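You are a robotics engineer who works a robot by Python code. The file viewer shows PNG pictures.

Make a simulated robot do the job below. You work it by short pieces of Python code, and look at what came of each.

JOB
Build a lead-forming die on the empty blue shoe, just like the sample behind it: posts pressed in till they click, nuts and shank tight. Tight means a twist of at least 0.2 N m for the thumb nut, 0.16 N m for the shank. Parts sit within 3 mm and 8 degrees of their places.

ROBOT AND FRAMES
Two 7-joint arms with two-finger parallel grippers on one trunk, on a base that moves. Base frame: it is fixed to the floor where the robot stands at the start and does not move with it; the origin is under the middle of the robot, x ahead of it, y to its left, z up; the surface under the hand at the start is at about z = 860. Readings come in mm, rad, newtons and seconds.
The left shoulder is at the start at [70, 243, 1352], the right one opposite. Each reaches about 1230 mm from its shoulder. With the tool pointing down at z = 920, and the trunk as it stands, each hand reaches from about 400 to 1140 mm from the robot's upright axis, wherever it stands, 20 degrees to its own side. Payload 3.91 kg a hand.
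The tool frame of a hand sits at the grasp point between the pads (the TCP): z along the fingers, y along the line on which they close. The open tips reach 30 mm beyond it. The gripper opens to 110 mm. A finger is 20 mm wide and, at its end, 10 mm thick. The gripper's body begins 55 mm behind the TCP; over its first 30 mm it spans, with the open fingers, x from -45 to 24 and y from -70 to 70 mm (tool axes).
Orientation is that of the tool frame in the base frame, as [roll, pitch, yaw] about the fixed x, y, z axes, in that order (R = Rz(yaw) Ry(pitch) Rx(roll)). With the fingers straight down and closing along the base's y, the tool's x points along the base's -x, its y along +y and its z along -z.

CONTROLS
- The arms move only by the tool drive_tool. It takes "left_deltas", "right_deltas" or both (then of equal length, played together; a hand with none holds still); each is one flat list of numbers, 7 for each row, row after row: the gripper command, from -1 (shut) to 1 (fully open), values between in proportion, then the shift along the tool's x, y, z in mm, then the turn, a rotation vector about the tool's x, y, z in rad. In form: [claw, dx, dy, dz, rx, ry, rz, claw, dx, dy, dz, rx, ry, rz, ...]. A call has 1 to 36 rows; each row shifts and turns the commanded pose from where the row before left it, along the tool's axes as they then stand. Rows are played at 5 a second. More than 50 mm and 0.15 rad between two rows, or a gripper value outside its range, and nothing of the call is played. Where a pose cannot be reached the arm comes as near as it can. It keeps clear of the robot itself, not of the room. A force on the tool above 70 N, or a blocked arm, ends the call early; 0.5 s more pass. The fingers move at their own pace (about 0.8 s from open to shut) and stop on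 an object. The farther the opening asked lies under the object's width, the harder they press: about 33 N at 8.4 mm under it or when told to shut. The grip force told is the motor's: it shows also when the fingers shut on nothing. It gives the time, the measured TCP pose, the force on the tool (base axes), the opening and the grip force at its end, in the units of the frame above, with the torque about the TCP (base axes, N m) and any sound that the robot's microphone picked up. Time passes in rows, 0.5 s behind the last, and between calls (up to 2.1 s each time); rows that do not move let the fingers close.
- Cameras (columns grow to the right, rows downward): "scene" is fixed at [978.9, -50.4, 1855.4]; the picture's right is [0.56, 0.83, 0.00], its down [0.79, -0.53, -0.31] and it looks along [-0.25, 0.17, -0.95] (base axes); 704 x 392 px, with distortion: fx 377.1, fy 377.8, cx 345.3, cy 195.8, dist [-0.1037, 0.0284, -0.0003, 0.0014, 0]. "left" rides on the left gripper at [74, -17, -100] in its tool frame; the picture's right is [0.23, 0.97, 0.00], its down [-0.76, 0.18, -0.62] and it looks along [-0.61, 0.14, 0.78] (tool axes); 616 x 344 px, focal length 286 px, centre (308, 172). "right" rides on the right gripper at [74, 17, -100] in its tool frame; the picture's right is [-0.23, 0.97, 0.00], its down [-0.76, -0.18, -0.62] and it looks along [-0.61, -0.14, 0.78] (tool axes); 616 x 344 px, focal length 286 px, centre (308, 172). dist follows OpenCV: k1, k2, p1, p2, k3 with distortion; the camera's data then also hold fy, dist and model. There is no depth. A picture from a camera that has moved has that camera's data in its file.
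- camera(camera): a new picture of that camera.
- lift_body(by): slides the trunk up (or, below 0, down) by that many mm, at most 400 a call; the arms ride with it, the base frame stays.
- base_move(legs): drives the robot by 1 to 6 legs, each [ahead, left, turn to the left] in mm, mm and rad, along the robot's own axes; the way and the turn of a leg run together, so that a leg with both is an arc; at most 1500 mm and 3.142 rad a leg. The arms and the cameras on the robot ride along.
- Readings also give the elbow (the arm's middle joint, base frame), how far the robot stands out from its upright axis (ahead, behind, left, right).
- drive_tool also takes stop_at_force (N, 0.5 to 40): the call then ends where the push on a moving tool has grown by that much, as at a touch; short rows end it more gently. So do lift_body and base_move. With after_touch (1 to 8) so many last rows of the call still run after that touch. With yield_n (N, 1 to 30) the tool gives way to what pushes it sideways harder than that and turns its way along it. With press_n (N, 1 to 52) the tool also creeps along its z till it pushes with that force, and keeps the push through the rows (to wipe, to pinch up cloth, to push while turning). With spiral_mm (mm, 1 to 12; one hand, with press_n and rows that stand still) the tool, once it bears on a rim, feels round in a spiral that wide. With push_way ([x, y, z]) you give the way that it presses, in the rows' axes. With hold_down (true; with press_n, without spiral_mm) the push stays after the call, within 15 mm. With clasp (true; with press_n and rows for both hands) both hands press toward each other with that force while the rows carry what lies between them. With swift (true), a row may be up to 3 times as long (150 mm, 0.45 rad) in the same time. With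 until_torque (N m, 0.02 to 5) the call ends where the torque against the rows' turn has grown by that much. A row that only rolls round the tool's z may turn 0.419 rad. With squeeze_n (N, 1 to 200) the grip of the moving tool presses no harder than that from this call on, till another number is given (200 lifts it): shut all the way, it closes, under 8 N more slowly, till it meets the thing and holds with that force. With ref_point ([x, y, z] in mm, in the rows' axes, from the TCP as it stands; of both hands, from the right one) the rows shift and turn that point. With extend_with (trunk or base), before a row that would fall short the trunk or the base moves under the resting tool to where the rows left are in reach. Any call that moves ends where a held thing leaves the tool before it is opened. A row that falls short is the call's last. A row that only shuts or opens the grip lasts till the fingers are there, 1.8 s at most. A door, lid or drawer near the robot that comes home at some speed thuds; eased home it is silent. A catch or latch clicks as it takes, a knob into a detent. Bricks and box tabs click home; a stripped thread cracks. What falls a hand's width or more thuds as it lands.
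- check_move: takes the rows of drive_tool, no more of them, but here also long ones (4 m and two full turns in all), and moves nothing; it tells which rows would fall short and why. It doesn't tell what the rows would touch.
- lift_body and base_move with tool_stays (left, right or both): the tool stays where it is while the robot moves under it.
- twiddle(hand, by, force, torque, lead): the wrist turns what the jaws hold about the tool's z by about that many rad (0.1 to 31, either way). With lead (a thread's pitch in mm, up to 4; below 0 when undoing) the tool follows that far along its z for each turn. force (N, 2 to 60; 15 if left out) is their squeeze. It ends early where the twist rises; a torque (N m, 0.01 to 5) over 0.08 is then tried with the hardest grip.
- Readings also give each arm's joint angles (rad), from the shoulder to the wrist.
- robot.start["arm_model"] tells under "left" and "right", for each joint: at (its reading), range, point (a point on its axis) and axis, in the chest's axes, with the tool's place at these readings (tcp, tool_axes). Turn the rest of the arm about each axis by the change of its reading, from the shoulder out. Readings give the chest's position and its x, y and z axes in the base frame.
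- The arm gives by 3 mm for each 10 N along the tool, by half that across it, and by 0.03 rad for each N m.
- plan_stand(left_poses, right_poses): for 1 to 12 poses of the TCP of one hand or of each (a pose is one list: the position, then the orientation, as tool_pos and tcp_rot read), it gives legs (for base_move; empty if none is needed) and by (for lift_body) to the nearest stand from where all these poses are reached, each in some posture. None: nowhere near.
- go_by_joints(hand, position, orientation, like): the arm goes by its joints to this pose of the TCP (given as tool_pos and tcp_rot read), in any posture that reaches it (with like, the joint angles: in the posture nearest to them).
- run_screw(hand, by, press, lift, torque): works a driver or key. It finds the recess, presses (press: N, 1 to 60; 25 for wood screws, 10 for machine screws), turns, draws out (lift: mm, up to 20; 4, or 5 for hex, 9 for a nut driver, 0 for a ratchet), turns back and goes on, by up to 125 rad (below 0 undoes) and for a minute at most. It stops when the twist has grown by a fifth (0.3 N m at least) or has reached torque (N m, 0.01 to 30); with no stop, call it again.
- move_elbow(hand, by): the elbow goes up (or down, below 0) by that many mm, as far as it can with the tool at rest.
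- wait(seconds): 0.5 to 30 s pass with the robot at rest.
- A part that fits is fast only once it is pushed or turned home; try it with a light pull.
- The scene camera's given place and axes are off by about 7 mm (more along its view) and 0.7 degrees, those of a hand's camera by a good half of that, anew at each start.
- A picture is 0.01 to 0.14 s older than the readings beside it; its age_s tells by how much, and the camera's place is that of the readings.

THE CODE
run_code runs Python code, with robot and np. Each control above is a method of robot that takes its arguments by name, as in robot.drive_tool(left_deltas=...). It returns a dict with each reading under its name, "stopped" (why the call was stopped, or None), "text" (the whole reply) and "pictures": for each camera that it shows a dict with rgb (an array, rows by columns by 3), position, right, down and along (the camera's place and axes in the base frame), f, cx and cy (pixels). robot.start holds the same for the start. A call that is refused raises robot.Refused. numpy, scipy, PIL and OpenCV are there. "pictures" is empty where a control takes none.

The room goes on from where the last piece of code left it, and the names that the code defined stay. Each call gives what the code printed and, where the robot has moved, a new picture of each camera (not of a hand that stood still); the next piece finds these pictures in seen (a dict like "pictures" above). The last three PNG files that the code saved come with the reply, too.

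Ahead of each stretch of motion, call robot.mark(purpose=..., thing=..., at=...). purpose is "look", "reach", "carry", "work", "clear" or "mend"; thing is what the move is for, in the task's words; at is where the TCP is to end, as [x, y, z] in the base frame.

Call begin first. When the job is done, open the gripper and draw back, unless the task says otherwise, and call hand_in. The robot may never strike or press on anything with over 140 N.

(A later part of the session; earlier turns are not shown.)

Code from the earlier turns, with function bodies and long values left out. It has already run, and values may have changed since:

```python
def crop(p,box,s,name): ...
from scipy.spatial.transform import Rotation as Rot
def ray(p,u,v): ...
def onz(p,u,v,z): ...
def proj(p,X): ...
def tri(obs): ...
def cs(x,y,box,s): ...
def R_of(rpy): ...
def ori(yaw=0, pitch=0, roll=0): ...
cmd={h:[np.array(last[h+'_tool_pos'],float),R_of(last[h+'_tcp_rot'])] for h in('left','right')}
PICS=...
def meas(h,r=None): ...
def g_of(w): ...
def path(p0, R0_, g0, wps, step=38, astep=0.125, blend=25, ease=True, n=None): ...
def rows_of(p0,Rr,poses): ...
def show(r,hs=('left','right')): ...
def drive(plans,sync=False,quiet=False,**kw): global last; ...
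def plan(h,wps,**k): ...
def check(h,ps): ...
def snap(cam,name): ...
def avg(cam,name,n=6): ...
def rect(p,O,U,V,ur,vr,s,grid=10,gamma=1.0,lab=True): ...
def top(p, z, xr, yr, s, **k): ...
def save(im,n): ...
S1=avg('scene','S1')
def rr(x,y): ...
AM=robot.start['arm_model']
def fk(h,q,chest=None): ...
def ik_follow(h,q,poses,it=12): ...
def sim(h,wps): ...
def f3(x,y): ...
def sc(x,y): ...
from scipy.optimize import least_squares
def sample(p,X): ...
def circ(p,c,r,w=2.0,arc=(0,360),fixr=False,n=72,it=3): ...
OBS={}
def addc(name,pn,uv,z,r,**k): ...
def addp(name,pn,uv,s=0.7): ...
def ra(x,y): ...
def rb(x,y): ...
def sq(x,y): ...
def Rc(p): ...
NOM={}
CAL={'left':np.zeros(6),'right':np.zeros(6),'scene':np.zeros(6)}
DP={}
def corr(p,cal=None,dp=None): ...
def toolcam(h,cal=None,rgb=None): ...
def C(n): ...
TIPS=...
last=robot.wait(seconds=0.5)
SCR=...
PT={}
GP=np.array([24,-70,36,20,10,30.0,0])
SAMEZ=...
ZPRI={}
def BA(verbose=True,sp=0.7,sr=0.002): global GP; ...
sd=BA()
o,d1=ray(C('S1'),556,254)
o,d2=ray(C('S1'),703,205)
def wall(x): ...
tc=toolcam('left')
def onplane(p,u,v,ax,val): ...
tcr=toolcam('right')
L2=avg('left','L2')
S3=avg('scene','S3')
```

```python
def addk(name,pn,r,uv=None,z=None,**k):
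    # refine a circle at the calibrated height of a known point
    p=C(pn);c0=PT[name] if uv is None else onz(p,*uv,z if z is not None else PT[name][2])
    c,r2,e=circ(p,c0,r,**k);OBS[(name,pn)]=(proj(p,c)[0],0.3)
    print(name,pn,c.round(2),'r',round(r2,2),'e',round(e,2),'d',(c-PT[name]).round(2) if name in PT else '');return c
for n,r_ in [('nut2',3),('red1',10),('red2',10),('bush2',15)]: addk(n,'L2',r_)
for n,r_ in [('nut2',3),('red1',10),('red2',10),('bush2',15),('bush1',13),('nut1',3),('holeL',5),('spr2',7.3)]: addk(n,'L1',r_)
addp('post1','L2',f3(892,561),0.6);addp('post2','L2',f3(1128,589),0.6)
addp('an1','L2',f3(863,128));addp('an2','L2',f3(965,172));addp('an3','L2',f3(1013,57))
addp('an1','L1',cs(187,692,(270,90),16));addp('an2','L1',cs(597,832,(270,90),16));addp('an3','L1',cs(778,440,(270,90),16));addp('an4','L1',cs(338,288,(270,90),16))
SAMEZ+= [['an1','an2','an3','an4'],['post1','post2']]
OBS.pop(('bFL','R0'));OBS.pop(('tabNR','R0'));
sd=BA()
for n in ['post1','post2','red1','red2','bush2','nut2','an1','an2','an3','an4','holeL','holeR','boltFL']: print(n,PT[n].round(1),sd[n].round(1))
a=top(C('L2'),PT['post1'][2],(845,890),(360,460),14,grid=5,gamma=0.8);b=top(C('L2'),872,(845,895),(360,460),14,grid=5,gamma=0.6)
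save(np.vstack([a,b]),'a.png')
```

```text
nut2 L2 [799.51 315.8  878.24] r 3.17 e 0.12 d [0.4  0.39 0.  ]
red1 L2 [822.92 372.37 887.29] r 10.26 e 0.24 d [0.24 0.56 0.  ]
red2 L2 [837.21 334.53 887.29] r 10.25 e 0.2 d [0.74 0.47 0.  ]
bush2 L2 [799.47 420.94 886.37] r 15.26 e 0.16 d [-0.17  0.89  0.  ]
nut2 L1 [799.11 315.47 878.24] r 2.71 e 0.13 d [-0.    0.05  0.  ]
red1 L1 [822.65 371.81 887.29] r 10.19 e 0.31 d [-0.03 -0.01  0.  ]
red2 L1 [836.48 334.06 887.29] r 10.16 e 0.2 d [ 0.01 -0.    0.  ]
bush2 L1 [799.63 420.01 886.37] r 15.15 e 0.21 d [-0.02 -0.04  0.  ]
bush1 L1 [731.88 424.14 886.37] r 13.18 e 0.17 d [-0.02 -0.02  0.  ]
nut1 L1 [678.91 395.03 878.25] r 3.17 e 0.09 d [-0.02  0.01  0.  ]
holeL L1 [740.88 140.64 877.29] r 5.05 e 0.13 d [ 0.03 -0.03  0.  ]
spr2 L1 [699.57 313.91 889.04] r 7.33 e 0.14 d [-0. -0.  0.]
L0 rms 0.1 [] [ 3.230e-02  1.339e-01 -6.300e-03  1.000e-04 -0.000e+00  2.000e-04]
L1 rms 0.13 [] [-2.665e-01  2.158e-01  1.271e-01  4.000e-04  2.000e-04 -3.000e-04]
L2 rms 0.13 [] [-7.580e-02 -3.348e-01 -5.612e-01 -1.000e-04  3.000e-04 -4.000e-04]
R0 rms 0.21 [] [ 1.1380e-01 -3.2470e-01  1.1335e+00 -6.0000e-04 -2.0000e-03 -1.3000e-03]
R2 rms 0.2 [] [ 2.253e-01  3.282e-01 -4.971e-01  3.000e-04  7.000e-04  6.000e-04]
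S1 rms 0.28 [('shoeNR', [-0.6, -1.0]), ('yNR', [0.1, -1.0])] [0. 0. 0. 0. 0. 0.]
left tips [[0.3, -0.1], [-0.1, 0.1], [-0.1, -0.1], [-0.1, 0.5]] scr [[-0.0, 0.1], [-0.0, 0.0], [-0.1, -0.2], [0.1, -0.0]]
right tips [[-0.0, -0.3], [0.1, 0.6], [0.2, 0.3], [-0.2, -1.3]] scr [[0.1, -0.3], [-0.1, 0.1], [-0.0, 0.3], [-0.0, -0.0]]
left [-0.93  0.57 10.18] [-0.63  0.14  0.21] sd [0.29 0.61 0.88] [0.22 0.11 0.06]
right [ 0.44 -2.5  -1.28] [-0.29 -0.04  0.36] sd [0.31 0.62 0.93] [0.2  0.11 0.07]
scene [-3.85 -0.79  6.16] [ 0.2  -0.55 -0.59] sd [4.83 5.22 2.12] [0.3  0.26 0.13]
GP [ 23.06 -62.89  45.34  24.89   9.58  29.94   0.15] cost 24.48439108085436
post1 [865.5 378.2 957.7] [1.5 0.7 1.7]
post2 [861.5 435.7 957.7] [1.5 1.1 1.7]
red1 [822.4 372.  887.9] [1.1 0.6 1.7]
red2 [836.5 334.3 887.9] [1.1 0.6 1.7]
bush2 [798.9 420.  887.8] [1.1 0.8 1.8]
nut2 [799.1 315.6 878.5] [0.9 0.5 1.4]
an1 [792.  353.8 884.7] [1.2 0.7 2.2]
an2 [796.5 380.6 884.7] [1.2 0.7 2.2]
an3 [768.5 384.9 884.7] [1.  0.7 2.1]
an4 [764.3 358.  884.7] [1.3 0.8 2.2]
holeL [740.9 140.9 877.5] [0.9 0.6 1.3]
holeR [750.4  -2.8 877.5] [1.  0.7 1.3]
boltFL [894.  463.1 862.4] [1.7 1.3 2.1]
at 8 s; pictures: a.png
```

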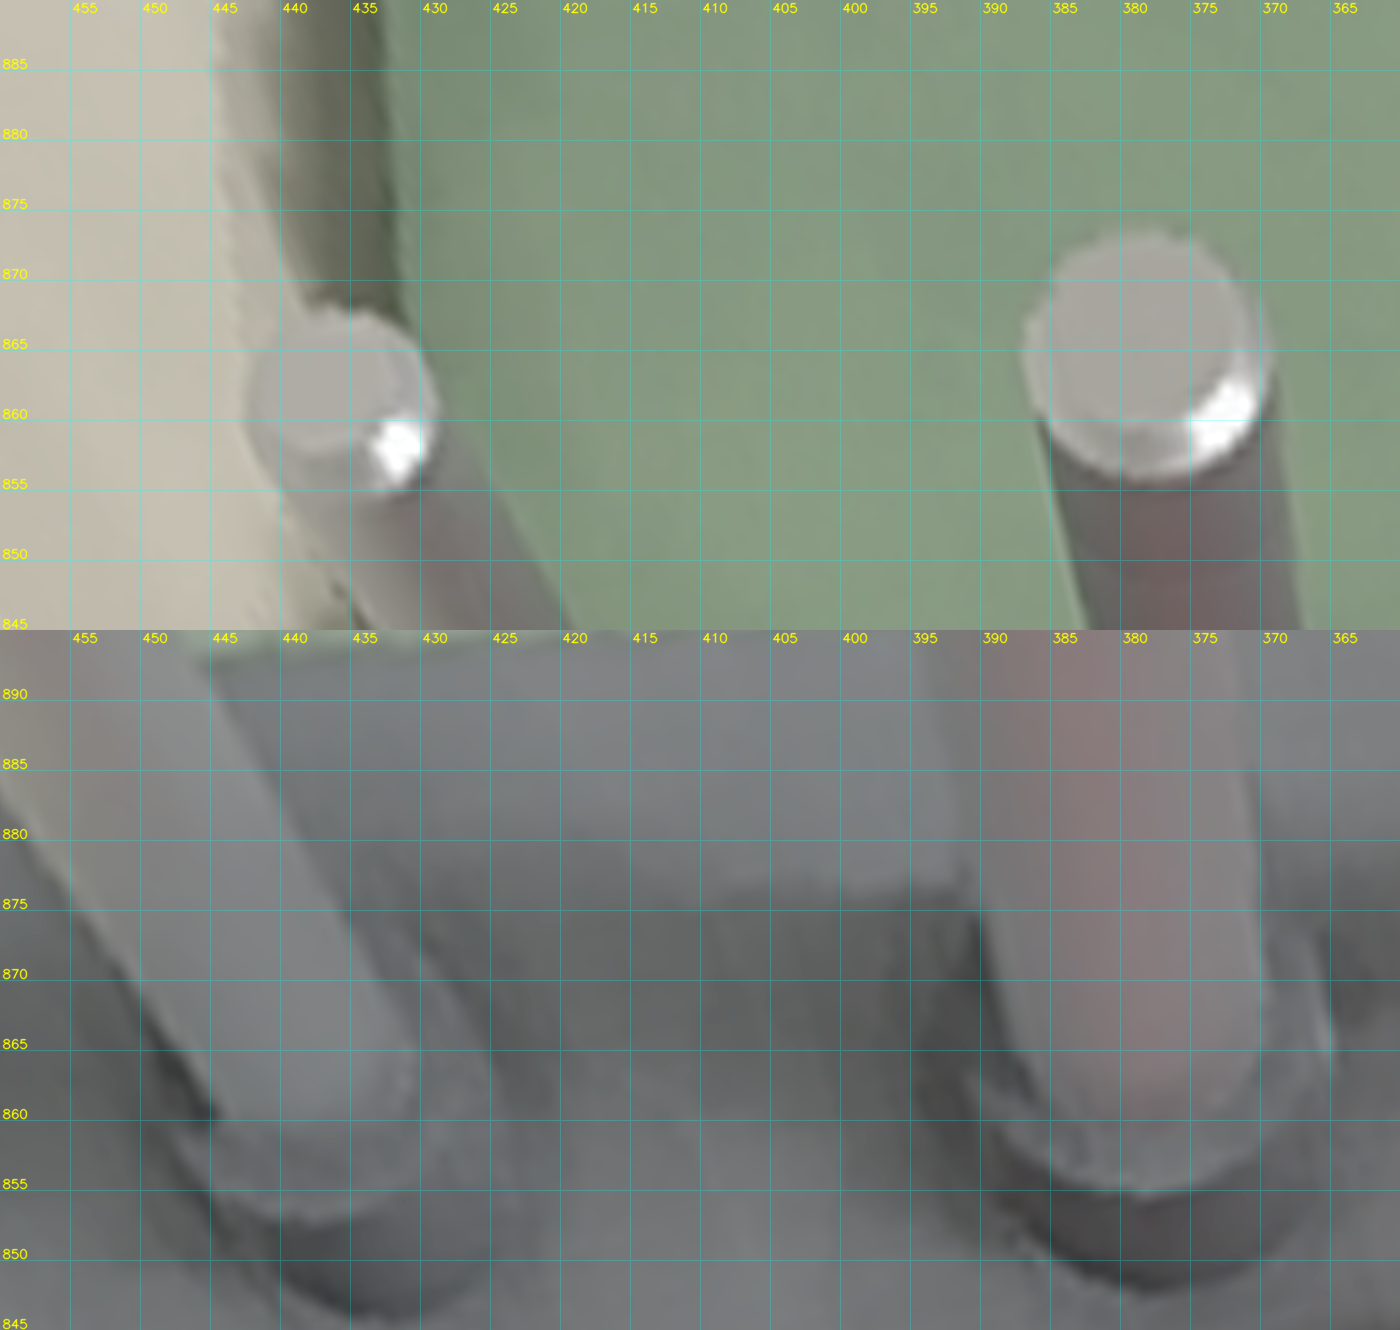

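```python
robot.mark(purpose='reach',thing='thick post',at=[866,378,943])
r=drive({'left':plan('left',[([866.5,378,996],ori(0,0),g_of(42))],step=25)})
L3=avg('left','L3')
def tcp_of(pn,dp=True):
    # TCP pose that belongs to a picture's camera data
    p=PICS[pn];t,R=NOM[p['hand']];Q=Rot.from_matrix(Rc(p))*R.inv();T=p['position']-Q.apply(t)
    d=DP.get(pn) if dp else None
    if d is not None:
        q=Rot.from_rotvec(d[3:]);T=p['tp']+q.apply(T-p['tp'])+d[:3];Q=q*Q
    return T,Q
print(tcp_of('L3')[0])
crop(L3,(150,0,470,230),5,'a.png')
save(top(C('L3'),PT['post1'][2],(845,890),(360,460),14,grid=5,gamma=0.8),'b.png')
```

```text
left err vs cmd [-0.8  0.7  0. ] [-0.03  0.4   0.03]
left pos [865.7 378.7 996. ] rel.rot [-0.03  0.4   0.03] F [0.3, -0.3, -0.8] M [0.0, 0.0, 0.03] w 42.6 gf 0.1 elb [570.2, 89.0, 1486.4] q [1.885, -0.333, 2.398, 1.497, 1.138, 0.918, 2.253]
t 9.6 chest [14.8, -3.0, 1350.3] stopped: None | left joints allow a turn about the tool's z of: [5.236, -0.698]
[866.28975532 379.49122043 995.7895383 ]
at 10 s; pictures: scene, left, a.png, b.png
```

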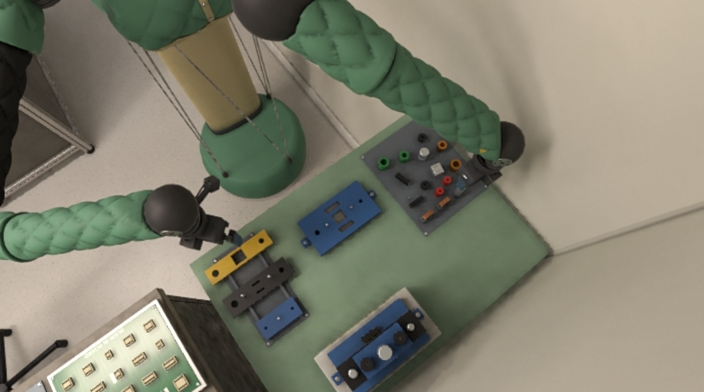

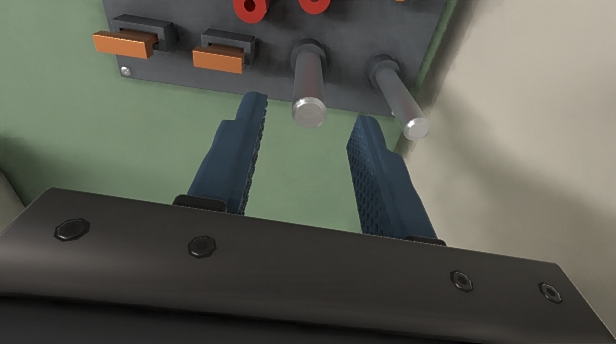

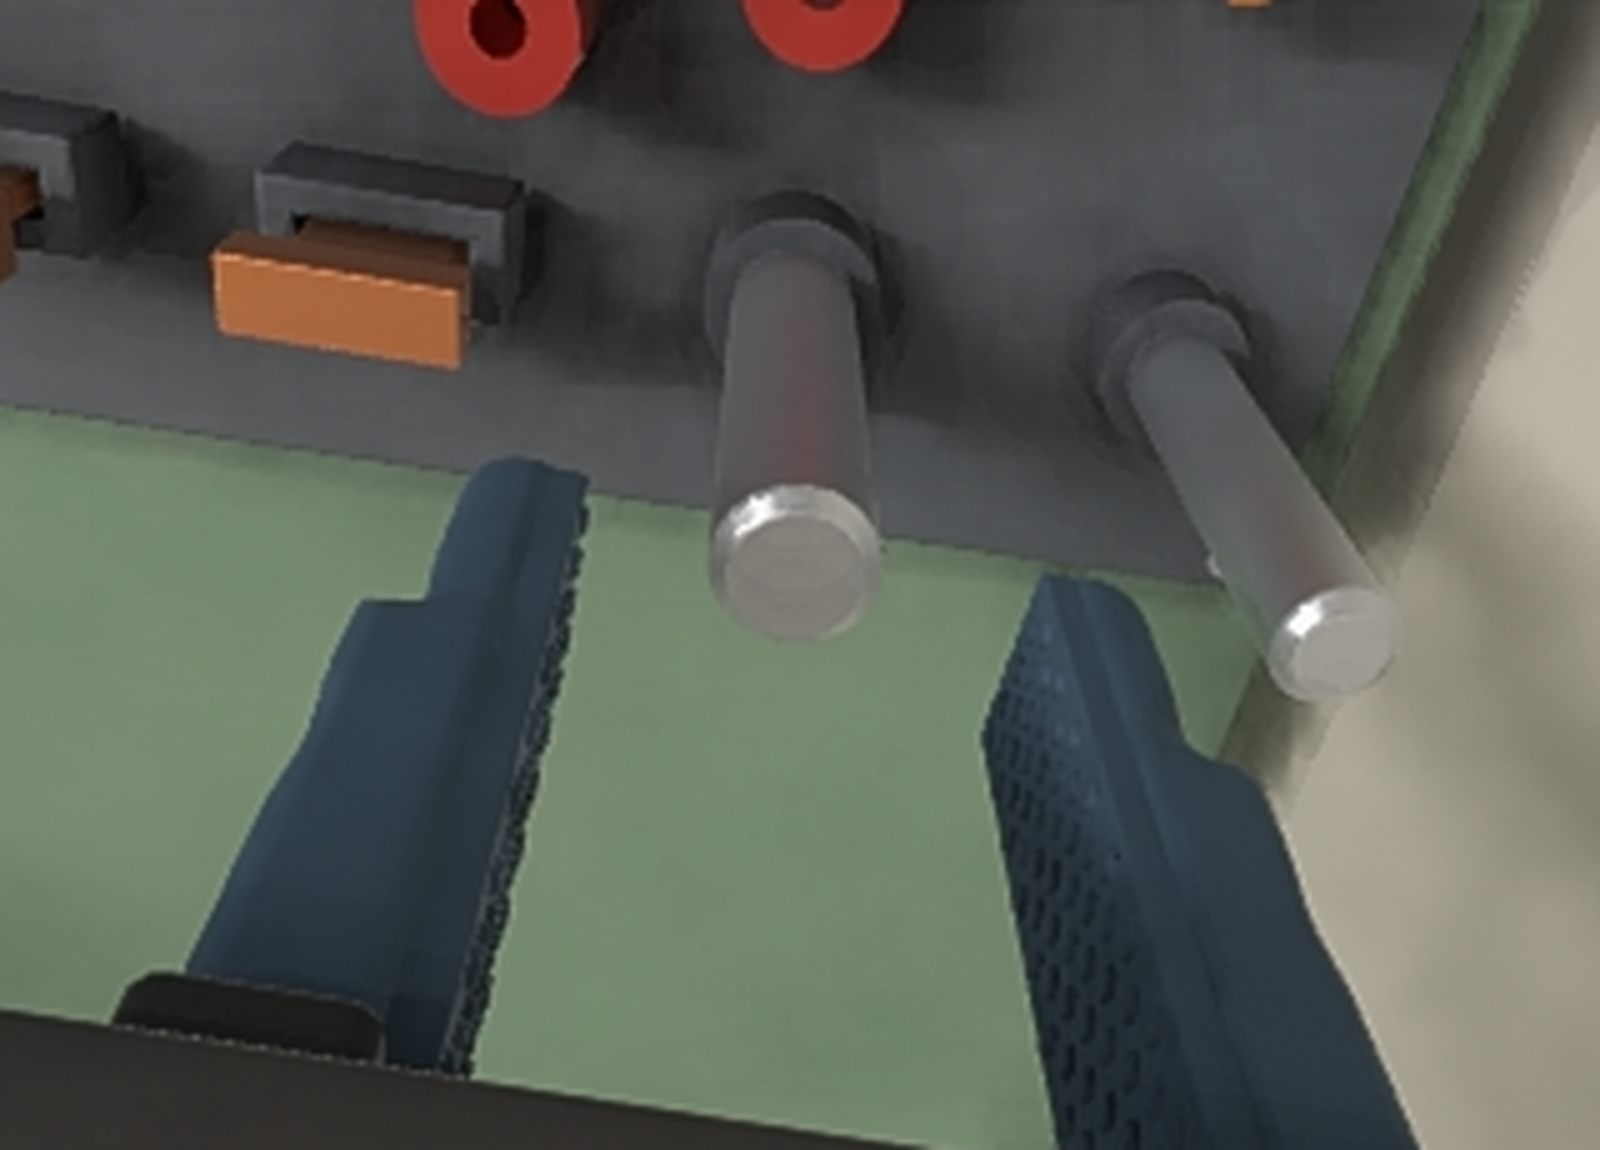

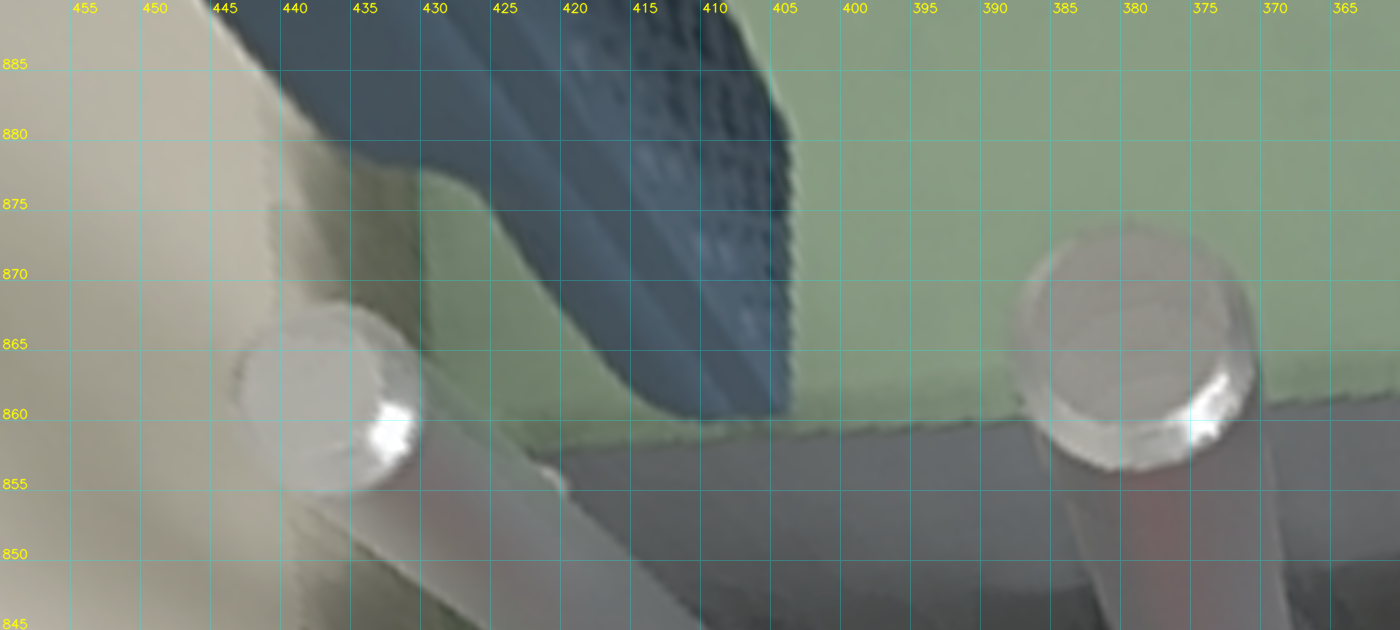

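```python
TIPS+=[('left',1,-21.3,(267.1,94.9)),('left',1,21.3,(358.1,114.7)),('left',-1,21.3,(345.7,146.5))]
def hold(h,g,n=1): return [(cmd[h][0].copy(),cmd[h][1],g)]*n
ps=plan('left',[([866.5,378,943],None,g_of(34))],step=22)
ps+= [(ps[-1][0],ps[-1][1],-1)]
r=drive({'left':ps})
L4=avg('left','L4');print(tcp_of('L4')[0])
crop(L4,(150,0,470,230),4,'a.png')
ps=plan('left',[([866.5,378,1012],None),([750.4,-2.8,1008],ori(0,0))],blend=35)
check('left',ps);print(ik_follow('left',last['left_joint angles'],ps)[-1])
```

```text
left err vs cmd [-0.2  0.9  1.5] [-0.03  0.29  0.15]
left pos [866.3 378.9 944.5] rel.rot [-0.03  0.29  0.15] F [1.1, -0.1, 0.4] M [0.03, -0.04, 0.02] w 17.4 gf 33.0 elb [583.7, 100.4, 1452.6] q [1.819, -0.314, 2.417, 1.464, 1.168, 0.869, 2.246]
t 11.3 chest [14.2, -4.1, 1351.3] stopped: None | left joints allow a turn about the tool's z of: [5.236, -0.698]
[865.08819638 378.79625028 943.71683554]
14 rows: left hand would fall short: row 6, 7, 8, 9, 10, 11, 12, 13, 14 (row 6: joint 2, 3 at its end (1 is at the shoulder); short by 36.0 mm and 0.0 rad; another posture of the arm reaches the last pose; with extend_with the robot looks for a place from which the rows are in reach)
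(array([ 1.64773713, -0.36838578,  2.52140141,  0.76903253,  0.86609071,
        1.48534773,  2.97372439]), array([ 584.21434953,   65.47736522, 1360.89979032]), np.float64(219.20950716250212), 0.44964969322156206)
at 11 s; pictures: scene, left, a.png
```

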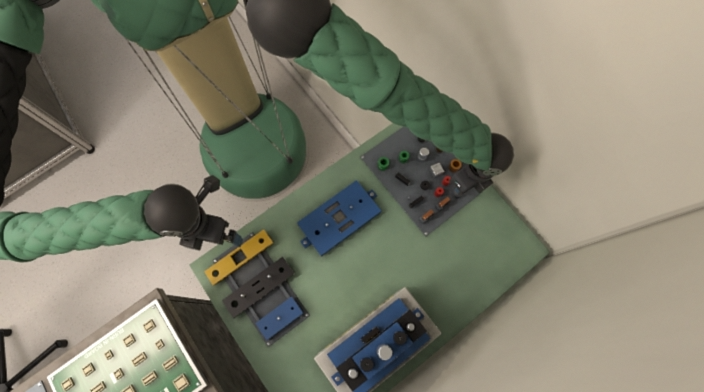

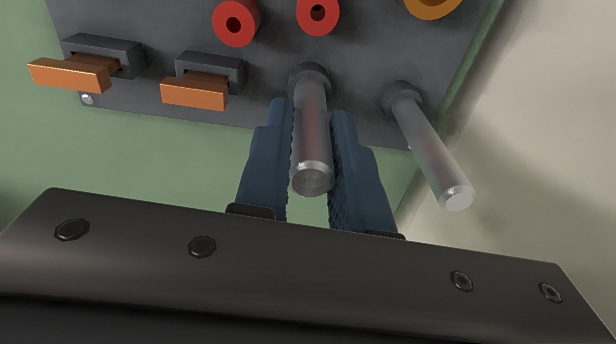

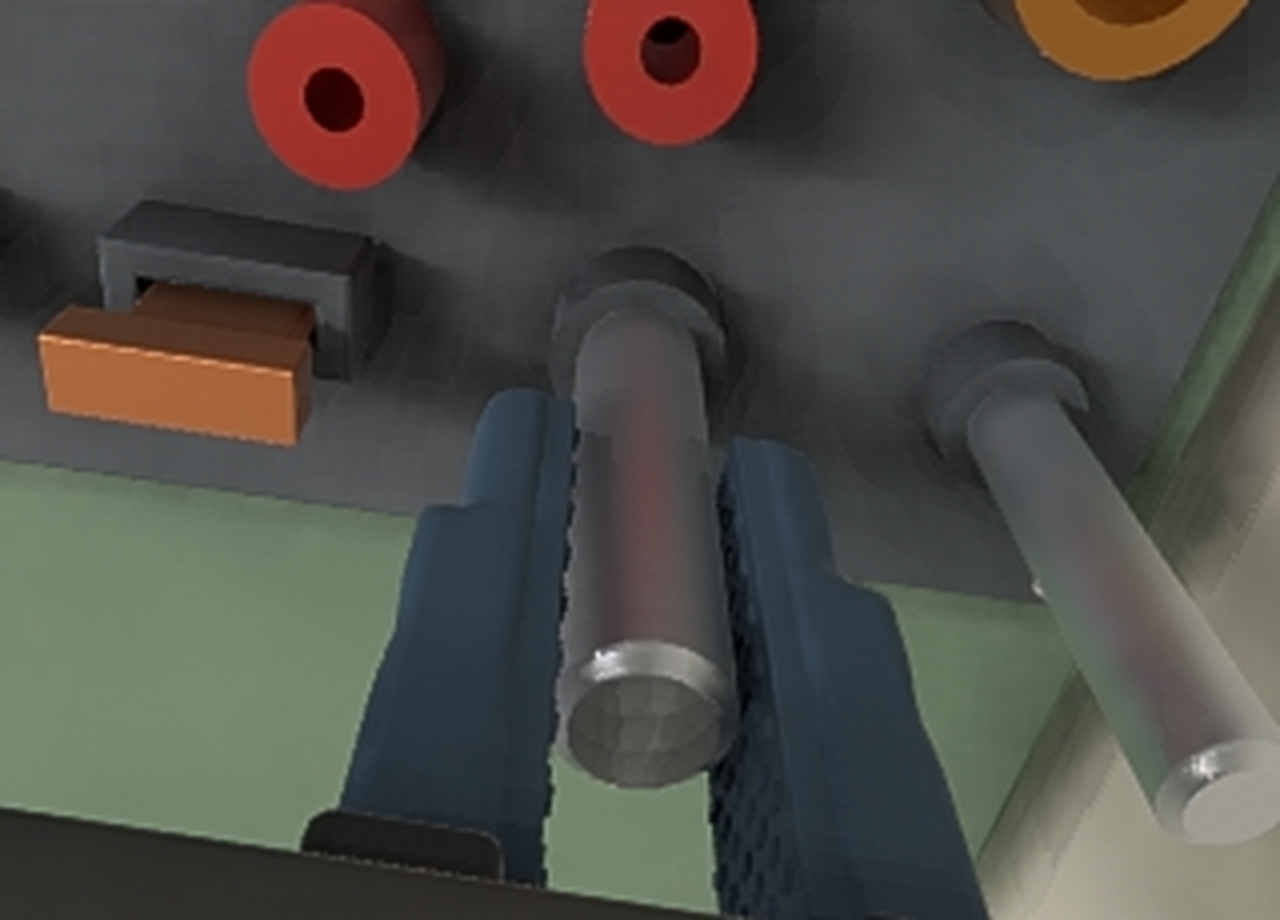

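```python
def chest_at(x,y,hd,dz=0):
    Z=Rot.from_euler('z',hd,degrees=True)
    return {'chest position':np.array([x,y,0])+Z.apply([11+8,-3,1350+dz-3]),'chest axes':Z.apply(np.array(robot.start['chest axes']))}
def rodr(a,t):
    K=np.array([[0,-a[2],a[1]],[a[2],0,-a[0]],[-a[1],a[0],0]]);return np.eye(3)+np.sin(t)*K+(1-np.cos(t))*K@K
AMn={h:(np.array(m['point']),np.array(m['axis'])/np.linalg.norm(m['axis'],axis=1,keepdims=True),np.array(m['at']),np.array(m['tcp']),np.array(m['tool_axes']).T,np.array(m['range'])) for h,m in AM.items()}
def fk2(h,q,ch):
    Pn,An,at,tcp,ta,rg=AMn[h];R=np.array(ch['chest axes']).T;t=np.array(ch['chest position'],float);pts=np.zeros((7,3));axs=np.zeros((7,3))
    for i in range(7):
        p=R@Pn[i]+t;a=R@An[i];pts[i]=p;axs[i]=a;Q=rodr(a,q[i]-at[i]);R=Q@R;t=Q@(t-p)+p
    return R@tcp+t,R@ta,pts,axs
def ikc(h,q,P_,Q_,ch,it=60,center=True):
    rg=AMn[h][5];q=np.array(q,float);Qm=Q_.as_matrix()
    for k in range(it):
        T,A,pts,ax=fk2(h,q,ch);e=np.r_[(P_-T)/300,Rot.from_matrix(Qm@A.T).as_rotvec()]
        J=np.vstack([(np.cross(ax,T-pts)/300).T,ax.T]);Jp=J.T@np.linalg.inv(J@J.T+1e-4*np.eye(6))
        dq=Jp@e
        if center and k<it-4:
            g=np.exp(-(q-rg[:,0])/0.15)-np.exp(-(rg[:,1]-q)/0.15);g=np.clip(g,-1,1);dq=dq+(np.eye(7)-Jp@J)@g*0.12
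        q=q+dq*min(1,0.25/max(np.abs(dq).max(),1e-9))
    T,A,pts,ax=fk2(h,q,ch)
    return q,min((q-rg[:,0]).min(),(rg[:,1]-q).min()),np.linalg.norm(T-P_),pts[3]
LP={'holeR':([750,-3,1005],ori(-30)),'holeRlow':([750,-3,915],ori(-86)),'holeL30':([741,130,945],ori(-86,-30)),'ctr':([745,69,1060],ori(-86)),'post2':([862,430,945],ori(-86,-30)),'nut1':([679,395,893],ori(0)),'spr1':([684,254,900],ori(0)),'blade':([872,262,920],ori(-86)),'bush1':([732,415,895],ori(-86,-30))}
RP={'yel':([694,-210,900],ori(-86)),'cap':([882,-197,900],ori(-86)),'shoe':([745,69,1020],ori(-86)),'shoelow':([745,69,930],ori(-86))}
for b in [(0,0,-25),(0,0,-35),(0,-200,-15),(0,-150,-25),(-50,-100,-30),(0,-350,0),(0,-300,-10),(50,-250,-20)]:
    ch=chest_at(*b);s=''
    for n,(P_,Q_) in LP.items():
        q0=np.array(last['left_joint angles']);q0[6]=1.2
        q,m,d,e=ikc('left',q0,np.array(P_,float),Q_,ch);s+=f' {n}:{m:.2f}'+('!' if d>2 else '')
    for n,(P_,Q_) in RP.items():
        q,m,d,e=ikc('right',last['right_joint angles'],np.array(P_,float),Q_,ch);s+=f' R{n}:{m:.2f}(q4 {q[3]:.1f})'+('!' if d>2 else '')
    print(b,s)
for n,uv in dict(cartfoot=(90,150),cart2=(57,113),chair=(62,343),chair2=(5,332)).items(): print(n,onz(C('S1'),*uv,0).round())
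print(tri([(C('S1'),160,289),(C('R2'),*f3(738,392))]))
crop(S3,(0,60,240,392),3.5,'a.png')
```

```text
(0, 0, -25)  holeR:-0.11 holeRlow:-0.10 holeL30:-0.04 ctr:0.02 post2:0.36 nut1:0.32 spr1:0.21 blade:0.30 bush1:0.29 Ryel:0.42(q4 1.6) Rcap:0.38(q4 1.0) Rshoe:0.24(q4 1.4) Rshoelow:0.23(q4 1.3)
(0, 0, -35)  holeR:0.08 holeRlow:0.08 holeL30:0.11 ctr:0.16 post2:0.45 nut1:0.33 spr1:0.29 blade:0.35 bush1:0.31 Ryel:0.43(q4 1.5) Rcap:0.13(q4 0.8) Rshoe:0.04(q4 1.2) Rshoelow:0.03(q4 1.2)
(0, -200, -15)  holeR:0.03 holeRlow:0.03 holeL30:0.06 ctr:0.11 post2:0.47 nut1:0.38 spr1:0.32 blade:0.37 bush1:0.33 Ryel:0.41(q4 1.6) Rcap:0.35(q4 1.0) Rshoe:0.08(q4 1.2) Rshoelow:0.07(q4 1.1)
(0, -150, -25)  holeR:0.11 holeRlow:0.10 holeL30:0.14 ctr:0.19 post2:0.47 nut1:0.37 spr1:0.33 blade:0.37 bush1:0.32 Ryel:0.42(q4 1.5) Rcap:0.18(q4 0.9) Rshoe:-0.03(q4 1.1) Rshoelow:-0.04(q4 1.0)
(-50, -100, -30)  holeR:0.14 holeRlow:0.14 holeL30:0.17 ctr:0.23 post2:0.50 nut1:0.38 spr1:0.34 blade:0.38 bush1:0.36 Ryel:0.40(q4 1.4) Rcap:-0.05(q4 0.4) Rshoe:-0.11(q4 1.0) Rshoelow:-0.12(q4 0.9)
(0, -350, 0)  holeR:-0.00 holeRlow:0.01 holeL30:0.04 ctr:0.07 post2:0.46 nut1:0.42 spr1:0.29 blade:0.37 bush1:0.39 Ryel:0.40(q4 1.6) Rcap:0.45(q4 1.1) Rshoe:0.10(q4 1.0) Rshoelow:0.08(q4 0.9)
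(0, -300, -10)  holeR:0.07 holeRlow:0.08 holeL30:0.11 ctr:0.15 post2:0.49 nut1:0.41 spr1:0.36 blade:0.39 bush1:0.37 Ryel:0.41(q4 1.6) Rcap:0.30(q4 1.0) Rshoe:-0.02(q4 1.0) Rshoelow:-0.04(q4 0.9)
(50, -250, -20)  holeR:0.14 holeRlow:0.13 holeL30:0.18 ctr:0.24 post2:0.45 nut1:0.38 spr1:0.34 blade:0.37 bush1:0.28 Ryel:0.40(q4 1.6) Rcap:0.24(q4 1.1) Rshoe:-0.08(q4 1.1) Rshoelow:-0.08(q4 1.0)
cartfoot [-557. -800.    0.]
cart2 [-915. -896.   -0.]
chair [  339. -1311.     0.]
chair2 [  131. -1558.     0.]
(array([ 648.22184516, -427.28485435,  781.05420169]), [array([14.4,  0.3]), array([-19.6,  14.1])])
at 11 s; pictures: a.png
```

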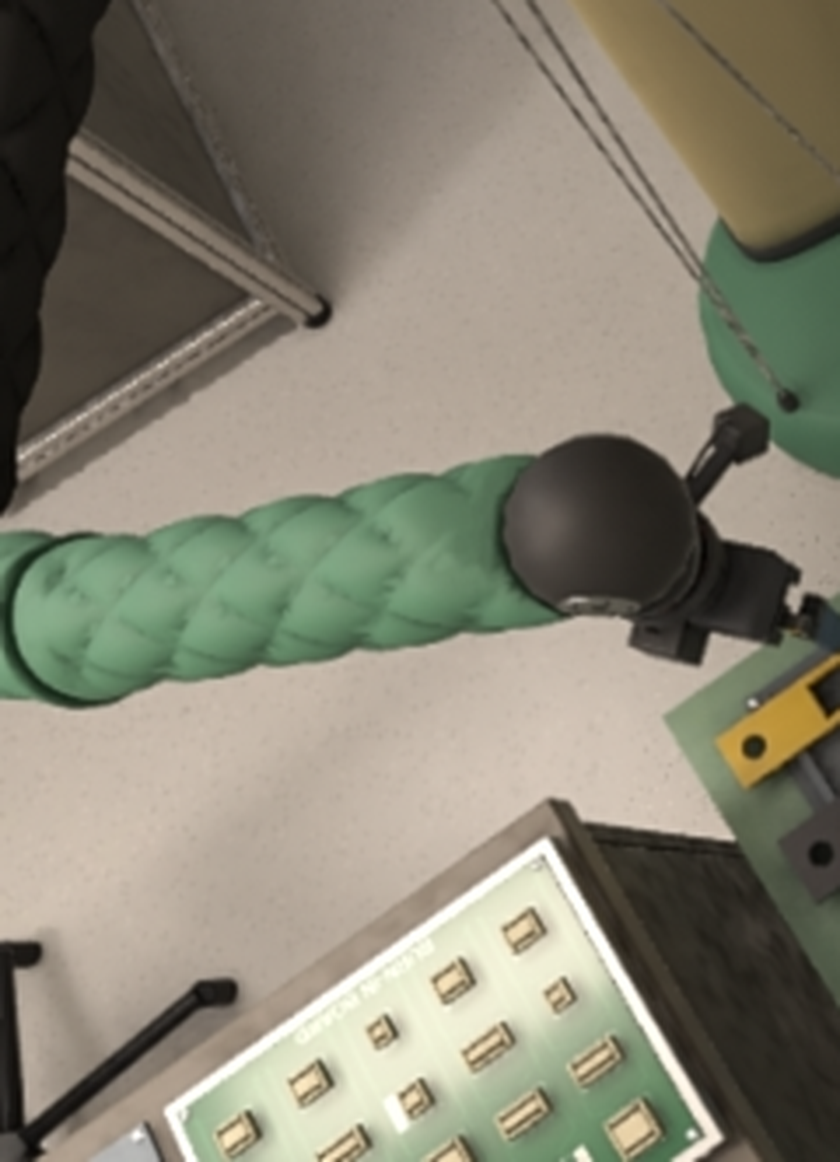

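```python
def marg(b):
    ch=chest_at(*b);o={}
    for n in ('holeRlow','holeL30','spr1','nut1'):
        q0=np.array(last['left_joint angles']);q0[6]=1.0
        q,m,d,e=ikc('left',q0,np.array(LP[n][0],float),LP[n][1],ch,it=35);o[n]=m-d/50
    for n in ('shoelow','cap'):
        q,m,d,e=ikc('right',last['right_joint angles'],np.array(RP[n][0],float),RP[n][1],ch,it=35);o[n]=m-d/50
    return o
res=[]
for x in (-50,0,60,120,180):
  for y in (60,0,-80,-160):
    for hd in (-25,-30,-35,-40,-45):
        o=marg((x,y,hd,0));res.append((min(o.values()),(x,y,hd),{k:round(v,2) for k,v in o.items()}))
res.sort(key=lambda t:-t[0])
for t in res[:12]: print(round(t[0],3),t[1],{k:float(v) for k,v in t[2].items()})
# cabinet: front-left upright edge from two views
def vplane(p,u,v):
    o,d=ray(p,u,v);n=np.array([-d[1],d[0]]);n/=np.linalg.norm(n);return n,n@o[:2]
n1,c1=vplane(C('S1'),163,292);n2,c2=vplane(C('R2'),*f3(770,560))
xy=np.linalg.solve([n1,n2],[c1,c2]);o,d=ray(C('S1'),160,289);print('cab corner',xy,o+d*(xy[0]-o[0])/d[0])
o,d=ray(C('R1'),*rr(1680,466));print(o+d*(xy[1]+30-o[1])/d[1])
```

```text
0.062 (60, -80, -30) {'holeRlow': 0.06, 'holeL30': 0.1, 'spr1': 0.25, 'nut1': 0.32, 'shoelow': 0.06, 'cap': 0.28}
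0.059 (120, -160, -25) {'holeRlow': 0.06, 'holeL30': 0.11, 'spr1': 0.25, 'nut1': 0.33, 'shoelow': 0.06, 'cap': 0.36}
0.05 (120, 0, -40) {'holeRlow': 0.05, 'holeL30': 0.1, 'spr1': 0.12, 'nut1': 0.24, 'shoelow': 0.08, 'cap': 0.27}
0.049 (-50, 0, -30) {'holeRlow': 0.05, 'holeL30': 0.06, 'spr1': 0.27, 'nut1': 0.32, 'shoelow': 0.06, 'cap': 0.1}
0.048 (120, 60, -45) {'holeRlow': 0.05, 'holeL30': 0.09, 'spr1': 0.08, 'nut1': 0.18, 'shoelow': 0.1, 'cap': 0.22}
0.04 (60, 60, -40) {'holeRlow': 0.04, 'holeL30': 0.07, 'spr1': 0.2, 'nut1': 0.28, 'shoelow': 0.11, 'cap': 0.21}
0.038 (60, 0, -35) {'holeRlow': 0.04, 'holeL30': 0.07, 'spr1': 0.23, 'nut1': 0.29, 'shoelow': 0.11, 'cap': 0.26}
0.033 (120, -80, -35) {'holeRlow': 0.08, 'holeL30': 0.13, 'spr1': 0.18, 'nut1': 0.34, 'shoelow': 0.03, 'cap': 0.27}
0.031 (0, -80, -25) {'holeRlow': 0.03, 'holeL30': 0.05, 'spr1': 0.26, 'nut1': 0.32, 'shoelow': 0.09, 'cap': 0.28}
0.031 (180, -80, -35) {'holeRlow': 0.03, 'holeL30': 0.09, 'spr1': 0.09, 'nut1': 0.25, 'shoelow': 0.08, 'cap': 0.36}
0.031 (0, 0, -35) {'holeRlow': 0.08, 'holeL30': 0.09, 'spr1': 0.26, 'nut1': 0.31, 'shoelow': 0.03, 'cap': 0.12}
0.028 (0, 60, -40) {'holeRlow': 0.09, 'holeL30': 0.1, 'spr1': 0.25, 'nut1': 0.3, 'shoelow': 0.03, 'cap': 0.04}
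cab corner [ 698.69686373 -385.10304533] [ 698.69686373 -376.49241657 1006.68614139]
[1226.05088332 -355.10304533 1010.64900444]
at 11 s; pictures: none, as the robot has not moved
```

```python
RP2={'post1':([866,378,943],ori(0)),'post1up':([866,378,1015],ori(0)),'post2':([862,430,945],ori(-86,-30)),'nut1':([679,395,893],ori(0)),'shank':([726,361,915],ori(0)),'bush2':([799,415,895],ori(-86,-30)),'bush1':([732,420,895],ori(-86,-30)),'anvil':([780,369,900],ori(-99)),'blade':([872,262,920],ori(-86)),'holeR':([750,-3,945],ori(0)),'holeL':([741,135,945],ori(-86,-30)),'yel':([694,-210,900],ori(-86)),'cap':([882,-197,900],ori(-86)),'top':([745,69,1080],ori(-86))}
for b in [(100,0,0),(160,0,0),(220,0,0)]:
    ch=chest_at(*b);s=''
    for n,(P_,Q_) in RP2.items():
        q,m,d,e=ikc('right',last['right_joint angles'],np.array(P_,float),Q_,ch);s+=f' {n}:{m:.2f}(q4 {q[3]:.1f})'+('!' if d>2 else '')
    print(b,s)
print(robot.plan_stand(right_poses=[list(map(float,P_))+list(map(float,Q_.as_euler('xyz'))) for P_,Q_ in list(RP2.values())[:12]])['text'])
for tg in ([640,383,1430],[600,385,1400],[680,385,1420]):
    ps=plan('left',[([866.5,378,1020],None,g_of(40)),(tg,None)],blend=25);check('left',ps)
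    o=ik_follow('left',last['left_joint angles'],ps);print(o[-1][0].round(2),o[-1][1].round(),o[-1][2])
```

```text
(100, 0, 0)  post1:0.16(q4 1.0) post1up:0.17(q4 1.0) post2:0.21(q4 1.1) nut1:0.21(q4 1.4) shank:0.27(q4 1.4) bush2:0.27(q4 1.2) bush1:0.30(q4 1.4) anvil:0.22(q4 1.2) blade:0.38(q4 1.2) holeR:0.43(q4 1.9) holeL:0.64(q4 1.9) yel:0.41(q4 2.1) cap:0.45(q4 1.7) top:0.38(q4 1.9)
(160, 0, 0)  post1:0.20(q4 1.2) post1up:0.22(q4 1.2) post2:0.25(q4 1.2) nut1:0.21(q4 1.5) shank:0.28(q4 1.5) bush2:0.30(q4 1.4) bush1:0.31(q4 1.5) anvil:0.25(q4 1.3) blade:0.40(q4 1.4) holeR:0.42(q4 2.0) holeL:0.53(q4 2.0) yel:0.29(q4 2.2) cap:0.44(q4 1.8) top:0.38(q4 2.1)
(220, 0, 0)  post1:0.23(q4 1.3) post1up:0.24(q4 1.4) post2:0.28(q4 1.4) nut1:0.20(q4 1.6) shank:0.27(q4 1.6) bush2:0.32(q4 1.5) bush1:0.32(q4 1.6) anvil:0.26(q4 1.5) blade:0.39(q4 1.5) holeR:0.35(q4 2.2) holeL:0.42(q4 2.1) yel:0.17(q4 2.3) cap:0.44(q4 2.0) top:0.34(q4 2.2)
legs: [[225.0, 75.0, 0.0]]
by: 0.0
16 rows: left hand would fall short: row 9, 10, 11, 12, 13, 14, 15, 16 (row 9: the arm would meet the robot's body; short by 34.0 mm and 0.0 rad; another posture of the arm reaches the last pose; with extend_with the robot looks for a place from which the rows are in reach)
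[ 2.71 -0.4   2.47  1.95  0.63  1.14  2.31] [ 311.   52. 1801.] 3.26540580689313e-13
16 rows: left hand would fall short: row 8, 9, 10, 11, 12, 13, 14, 15, 16 (row 8: the arm would meet the robot's body; short by 12.0 mm and 0.0 rad; another posture of the arm reaches the last pose; with extend_with the robot looks for a place from which the rows are in reach)
[ 2.74 -0.4   2.49  2.07  0.64  1.06  2.25] [ 298.   49. 1806.] 1.1368683772161603e-13
16 rows: left hand would fall short: row 9, 10, 11, 12, 13, 14, 15, 16 (row 9: the arm would meet the robot's body; short by 7.0 mm and 0.0 rad; another posture of the arm reaches the last pose; with extend_with the robot looks for a place from which the rows are in reach)
[ 2.62 -0.4   2.44  1.87  0.68  1.17  2.31] [ 347.   51. 1779.] 3.26540580689313e-13
at 11 s; pictures: scene
```

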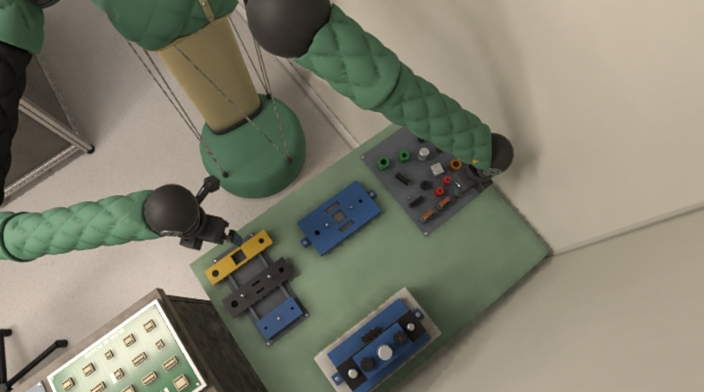

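```python
for tg,Q in [([720,385,1380],ori(0,0)),([760,385,1400],ori(0,0)),([800,385,1420],ori(0,0)),([800,385,1400],ori(0,45)),([830,385,1420],ori(0,60)),([860,385,1440],ori(0,80)),([760,390,1380],ori(0,50)),([700,390,1380],ori(0,50))]:
    ps=plan('left',[([866.5,378,1020],None,g_of(40)),(tg,Q)],blend=25);print(tg,end=' ');check('left',ps)
    o=ik_follow('left',last['left_joint angles'],ps);print('    ',o[-1][0].round(2),o[-1][1].round(),round(o[-1][2]))
```

```text
[720, 385, 1380] 14 rows: left hand would fall short: row 9, 10, 11, 12, 13, 14 (row 9: the arm would meet the robot's body; short by 8.0 mm and 0.0 rad; another posture of the arm reaches the last pose; with extend_with the robot looks for a place from which the rows are in reach)
     [ 2.52 -0.4   2.42  1.81  0.75  1.16  2.29] [ 391.   51. 1747.] 0
[760, 385, 1400] 14 rows: left hand would fall short: row 10, 11, 12, 13, 14 (row 10: the arm would meet the robot's body; short by 21.0 mm and 0.0 rad; another posture of the arm reaches the last pose; with extend_with the robot looks for a place from which the rows are in reach)
     [ 2.46 -0.4   2.37  1.7   0.77  1.23  2.33] [ 412.   53. 1730.] 0
[800, 385, 1420] 15 rows: left hand would fall short: row 13, 14, 15 (row 13: the arm would meet the robot's body; short by 22.0 mm and 0.0 rad; another posture of the arm reaches the last pose; with extend_with the robot looks for a place from which the rows are in reach)
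     [ 2.39 -0.4   2.3   1.58  0.81  1.32  2.35] [ 437.   55. 1707.] 0
[800, 385, 1400] 14 rows: left hand would fall short: row 8, 9, 10, 11, 12, 13, 14 (row 8: the arm would meet the robot's body; short by 3.0 mm and 0.0 rad; another posture of the arm reaches the last pose; with extend_with the robot looks for a place from which the rows are in reach)
     [ 2.58 -0.39  2.48  1.97  1.71  0.73  1.6 ] [ 368.   56. 1767.] 0
[830, 385, 1420] 14 rows: left hand would fall short: row 8, 9, 10, 11, 12, 13, 14 (row 8: the arm would meet the robot's body; short by 13.0 mm and 0.035 rad; another posture of the arm reaches the last pose; with extend_with the robot looks for a place from which the rows are in reach)
     [ 2.57 -0.37  2.51  1.98  2.14  0.75  1.25] [ 374.   65. 1766.] 0
[860, 385, 1440] 15 rows: left hand would fall short: row 8, 9, 10, 11, 12, 13, 14, 15 (row 8: the arm would meet the robot's body; short by 6.0 mm and 0.017 rad; another posture of the arm reaches the last pose; with extend_with the robot looks for a place from which the rows are in reach)
     [ 2.48 -0.4   2.48  1.99  2.63  0.97  0.96] [ 406.   51. 1734.] 0
[760, 390, 1380] 14 rows: left hand would fall short: row 8, 9, 10, 11, 12, 13, 14 (row 8: the arm would meet the robot's body; short by 15.0 mm and 0.035 rad; another posture of the arm reaches the last pose; with extend_with the robot looks for a place from which the rows are in reach)
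     [ 2.61 -0.38  2.51  2.1   1.95  0.75  1.33] [ 356.   62. 1778.] 0
[700, 390, 1380] 14 rows: left hand would fall short: row 8, 9, 10, 11, 12, 13, 14 (row 8: the arm would meet the robot's body; short by 38.0 mm and 0.087 rad; another posture of the arm reaches the last pose; with extend_with the robot looks for a place from which the rows are in reach)
     [ 2.68 -0.4   2.5   2.23  1.97  0.79  1.25] [ 326.   52. 1792.] 0
at 11 s; pictures: scene
```

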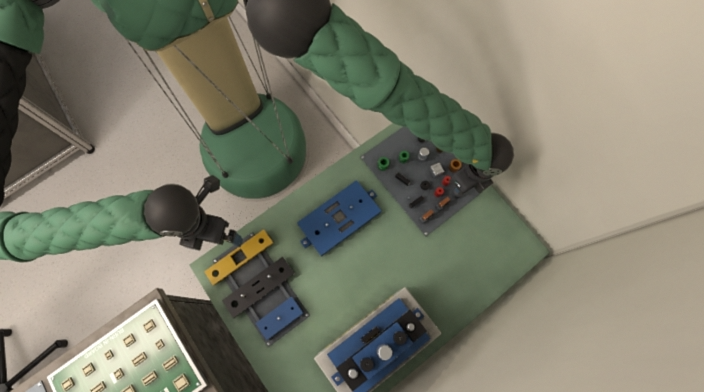

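```python
for tg,Q in [([866,385,1400],ori(0,0)),([866,400,1400],ori(0,0)),([866,400,1350],ori(0,0)),([840,400,1370],ori(0,0)),([890,400,1400],ori(0,0))]:
    ps=plan('left',[([866.5,378,1020],None,g_of(40)),(tg,Q)],blend=25);print(tg,end=' ');check('left',ps)
    o=ik_follow('left',last['left_joint angles'],ps);print('    ',o[-1][0].round(2),o[-1][1].round(),round(o[-1][2]))
```

```text
[866, 385, 1400] 14 rows: every row is in reach
     [ 2.25 -0.38  2.22  1.4   0.88  1.39  2.39] [ 485.   68. 1658.] 0
[866, 400, 1400] 14 rows: every row is in reach
     [ 2.25 -0.36  2.21  1.4   0.88  1.39  2.38] [ 489.   78. 1658.] 0
[866, 400, 1350] 13 rows: every row is in reach
     [ 2.21 -0.36  2.23  1.44  0.91  1.32  2.36] [ 499.   75. 1641.] 0
[840, 400, 1370] 13 rows: every row is in reach
     [ 2.25 -0.39  2.23  1.5   0.9   1.33  2.33] [ 483.   63. 1658.] 0
[890, 400, 1400] 14 rows: every row is in reach
     [ 2.22 -0.33  2.21  1.32  0.88  1.41  2.41] [ 500.   91. 1648.] 0
at 11 s; pictures: scene
```

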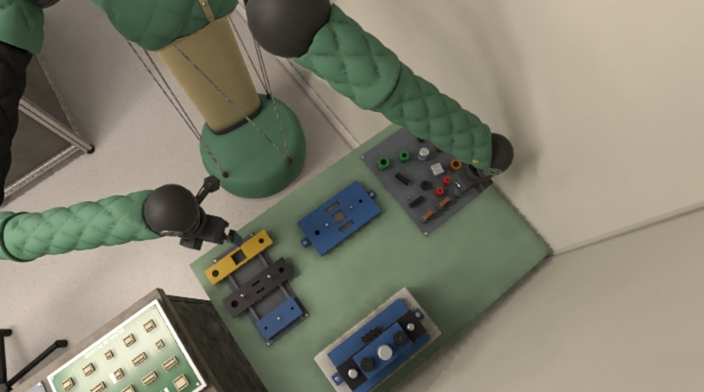

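```python
pl=hold('left',g_of(40))+path(cmd['left'][0],cmd['left'][1],g_of(40),[([866.5,378,1020],None,None),([875,392,1340],None,None)],blend=25,step=36)
pr=plan('right',[([590,55,1030],ori(0,0))],n=len(pl))
print(robot.check_move(left_deltas=rows_of(*cmd['left'],pl),right_deltas=rows_of(*cmd['right'],pr))['text'])
robot.mark(purpose='clear',thing='thick post (left hand lets go and parks; right hand comes in)',at=[875,392,1340])
r=drive({'left':pl[:1]})
r=drive({'left':pl[1:],'right':pr[:-2]+pr[-1:]})
R3=avg('right','R3');crop(R3,(0,0,616,280),3,'a.png')
```

```text
every row is in reach
left err vs cmd [-0.2  0.6  1. ] [-0.26 -0.    0.15]
left pos [866.3 378.6 944. ] rel.rot [-0.26  0.    0.15] F [0.4, 0.4, -0.4] M [-0.03, -0.01, 0.05] w 40.3 gf 0.1 elb [581.1, 100.6, 1456.5] q [1.822, -0.312, 2.421, 1.466, 1.175, 0.864, 2.239]
t 11.9 chest [14.1, -4.0, 1351.2] stopped: None | left joints allow a turn about the tool's z of: [5.236, -0.698]
left err vs cmd [-1.6  3.7 -0.1] [-0.26  0.11  0.15]
right err vs cmd [-0.2  1.9  3.6] [-0.26  0.11 -0.15]
left pos [ 873.4  395.7 1339.9] rel.rot [-0.26  0.11  0.15] F [0.2, 0.3, 0.9] M [-0.05, -0.01, -0.02] w 40.3 gf 0.0 elb [482.5, 95.6, 1674.1] q [2.286, -0.319, 2.363, 1.461, 0.806, 1.241, 2.414]
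right pos [ 589.8   56.9 1033.6] rel.rot [-0.26  0.11 -0.15] F [-0.2, -0.1, 0.1] M [-0.03, 0.01, -0.01] w 109.8 gf 0.0 elb [538.1, -439.4, 1162.3] q [1.173, 0.436, -1.403, 2.056, -1.902, 1.733, -1.574]
t 15.6 chest [14.1, -0.9, 1351.6] stopped: None | left joints allow a turn about the tool's z of: [5.411, 0.0] / right joints allow a turn about the tool's z of: [4.712, -1.396]
at 16 s; pictures: scene, right, left, a.png
```

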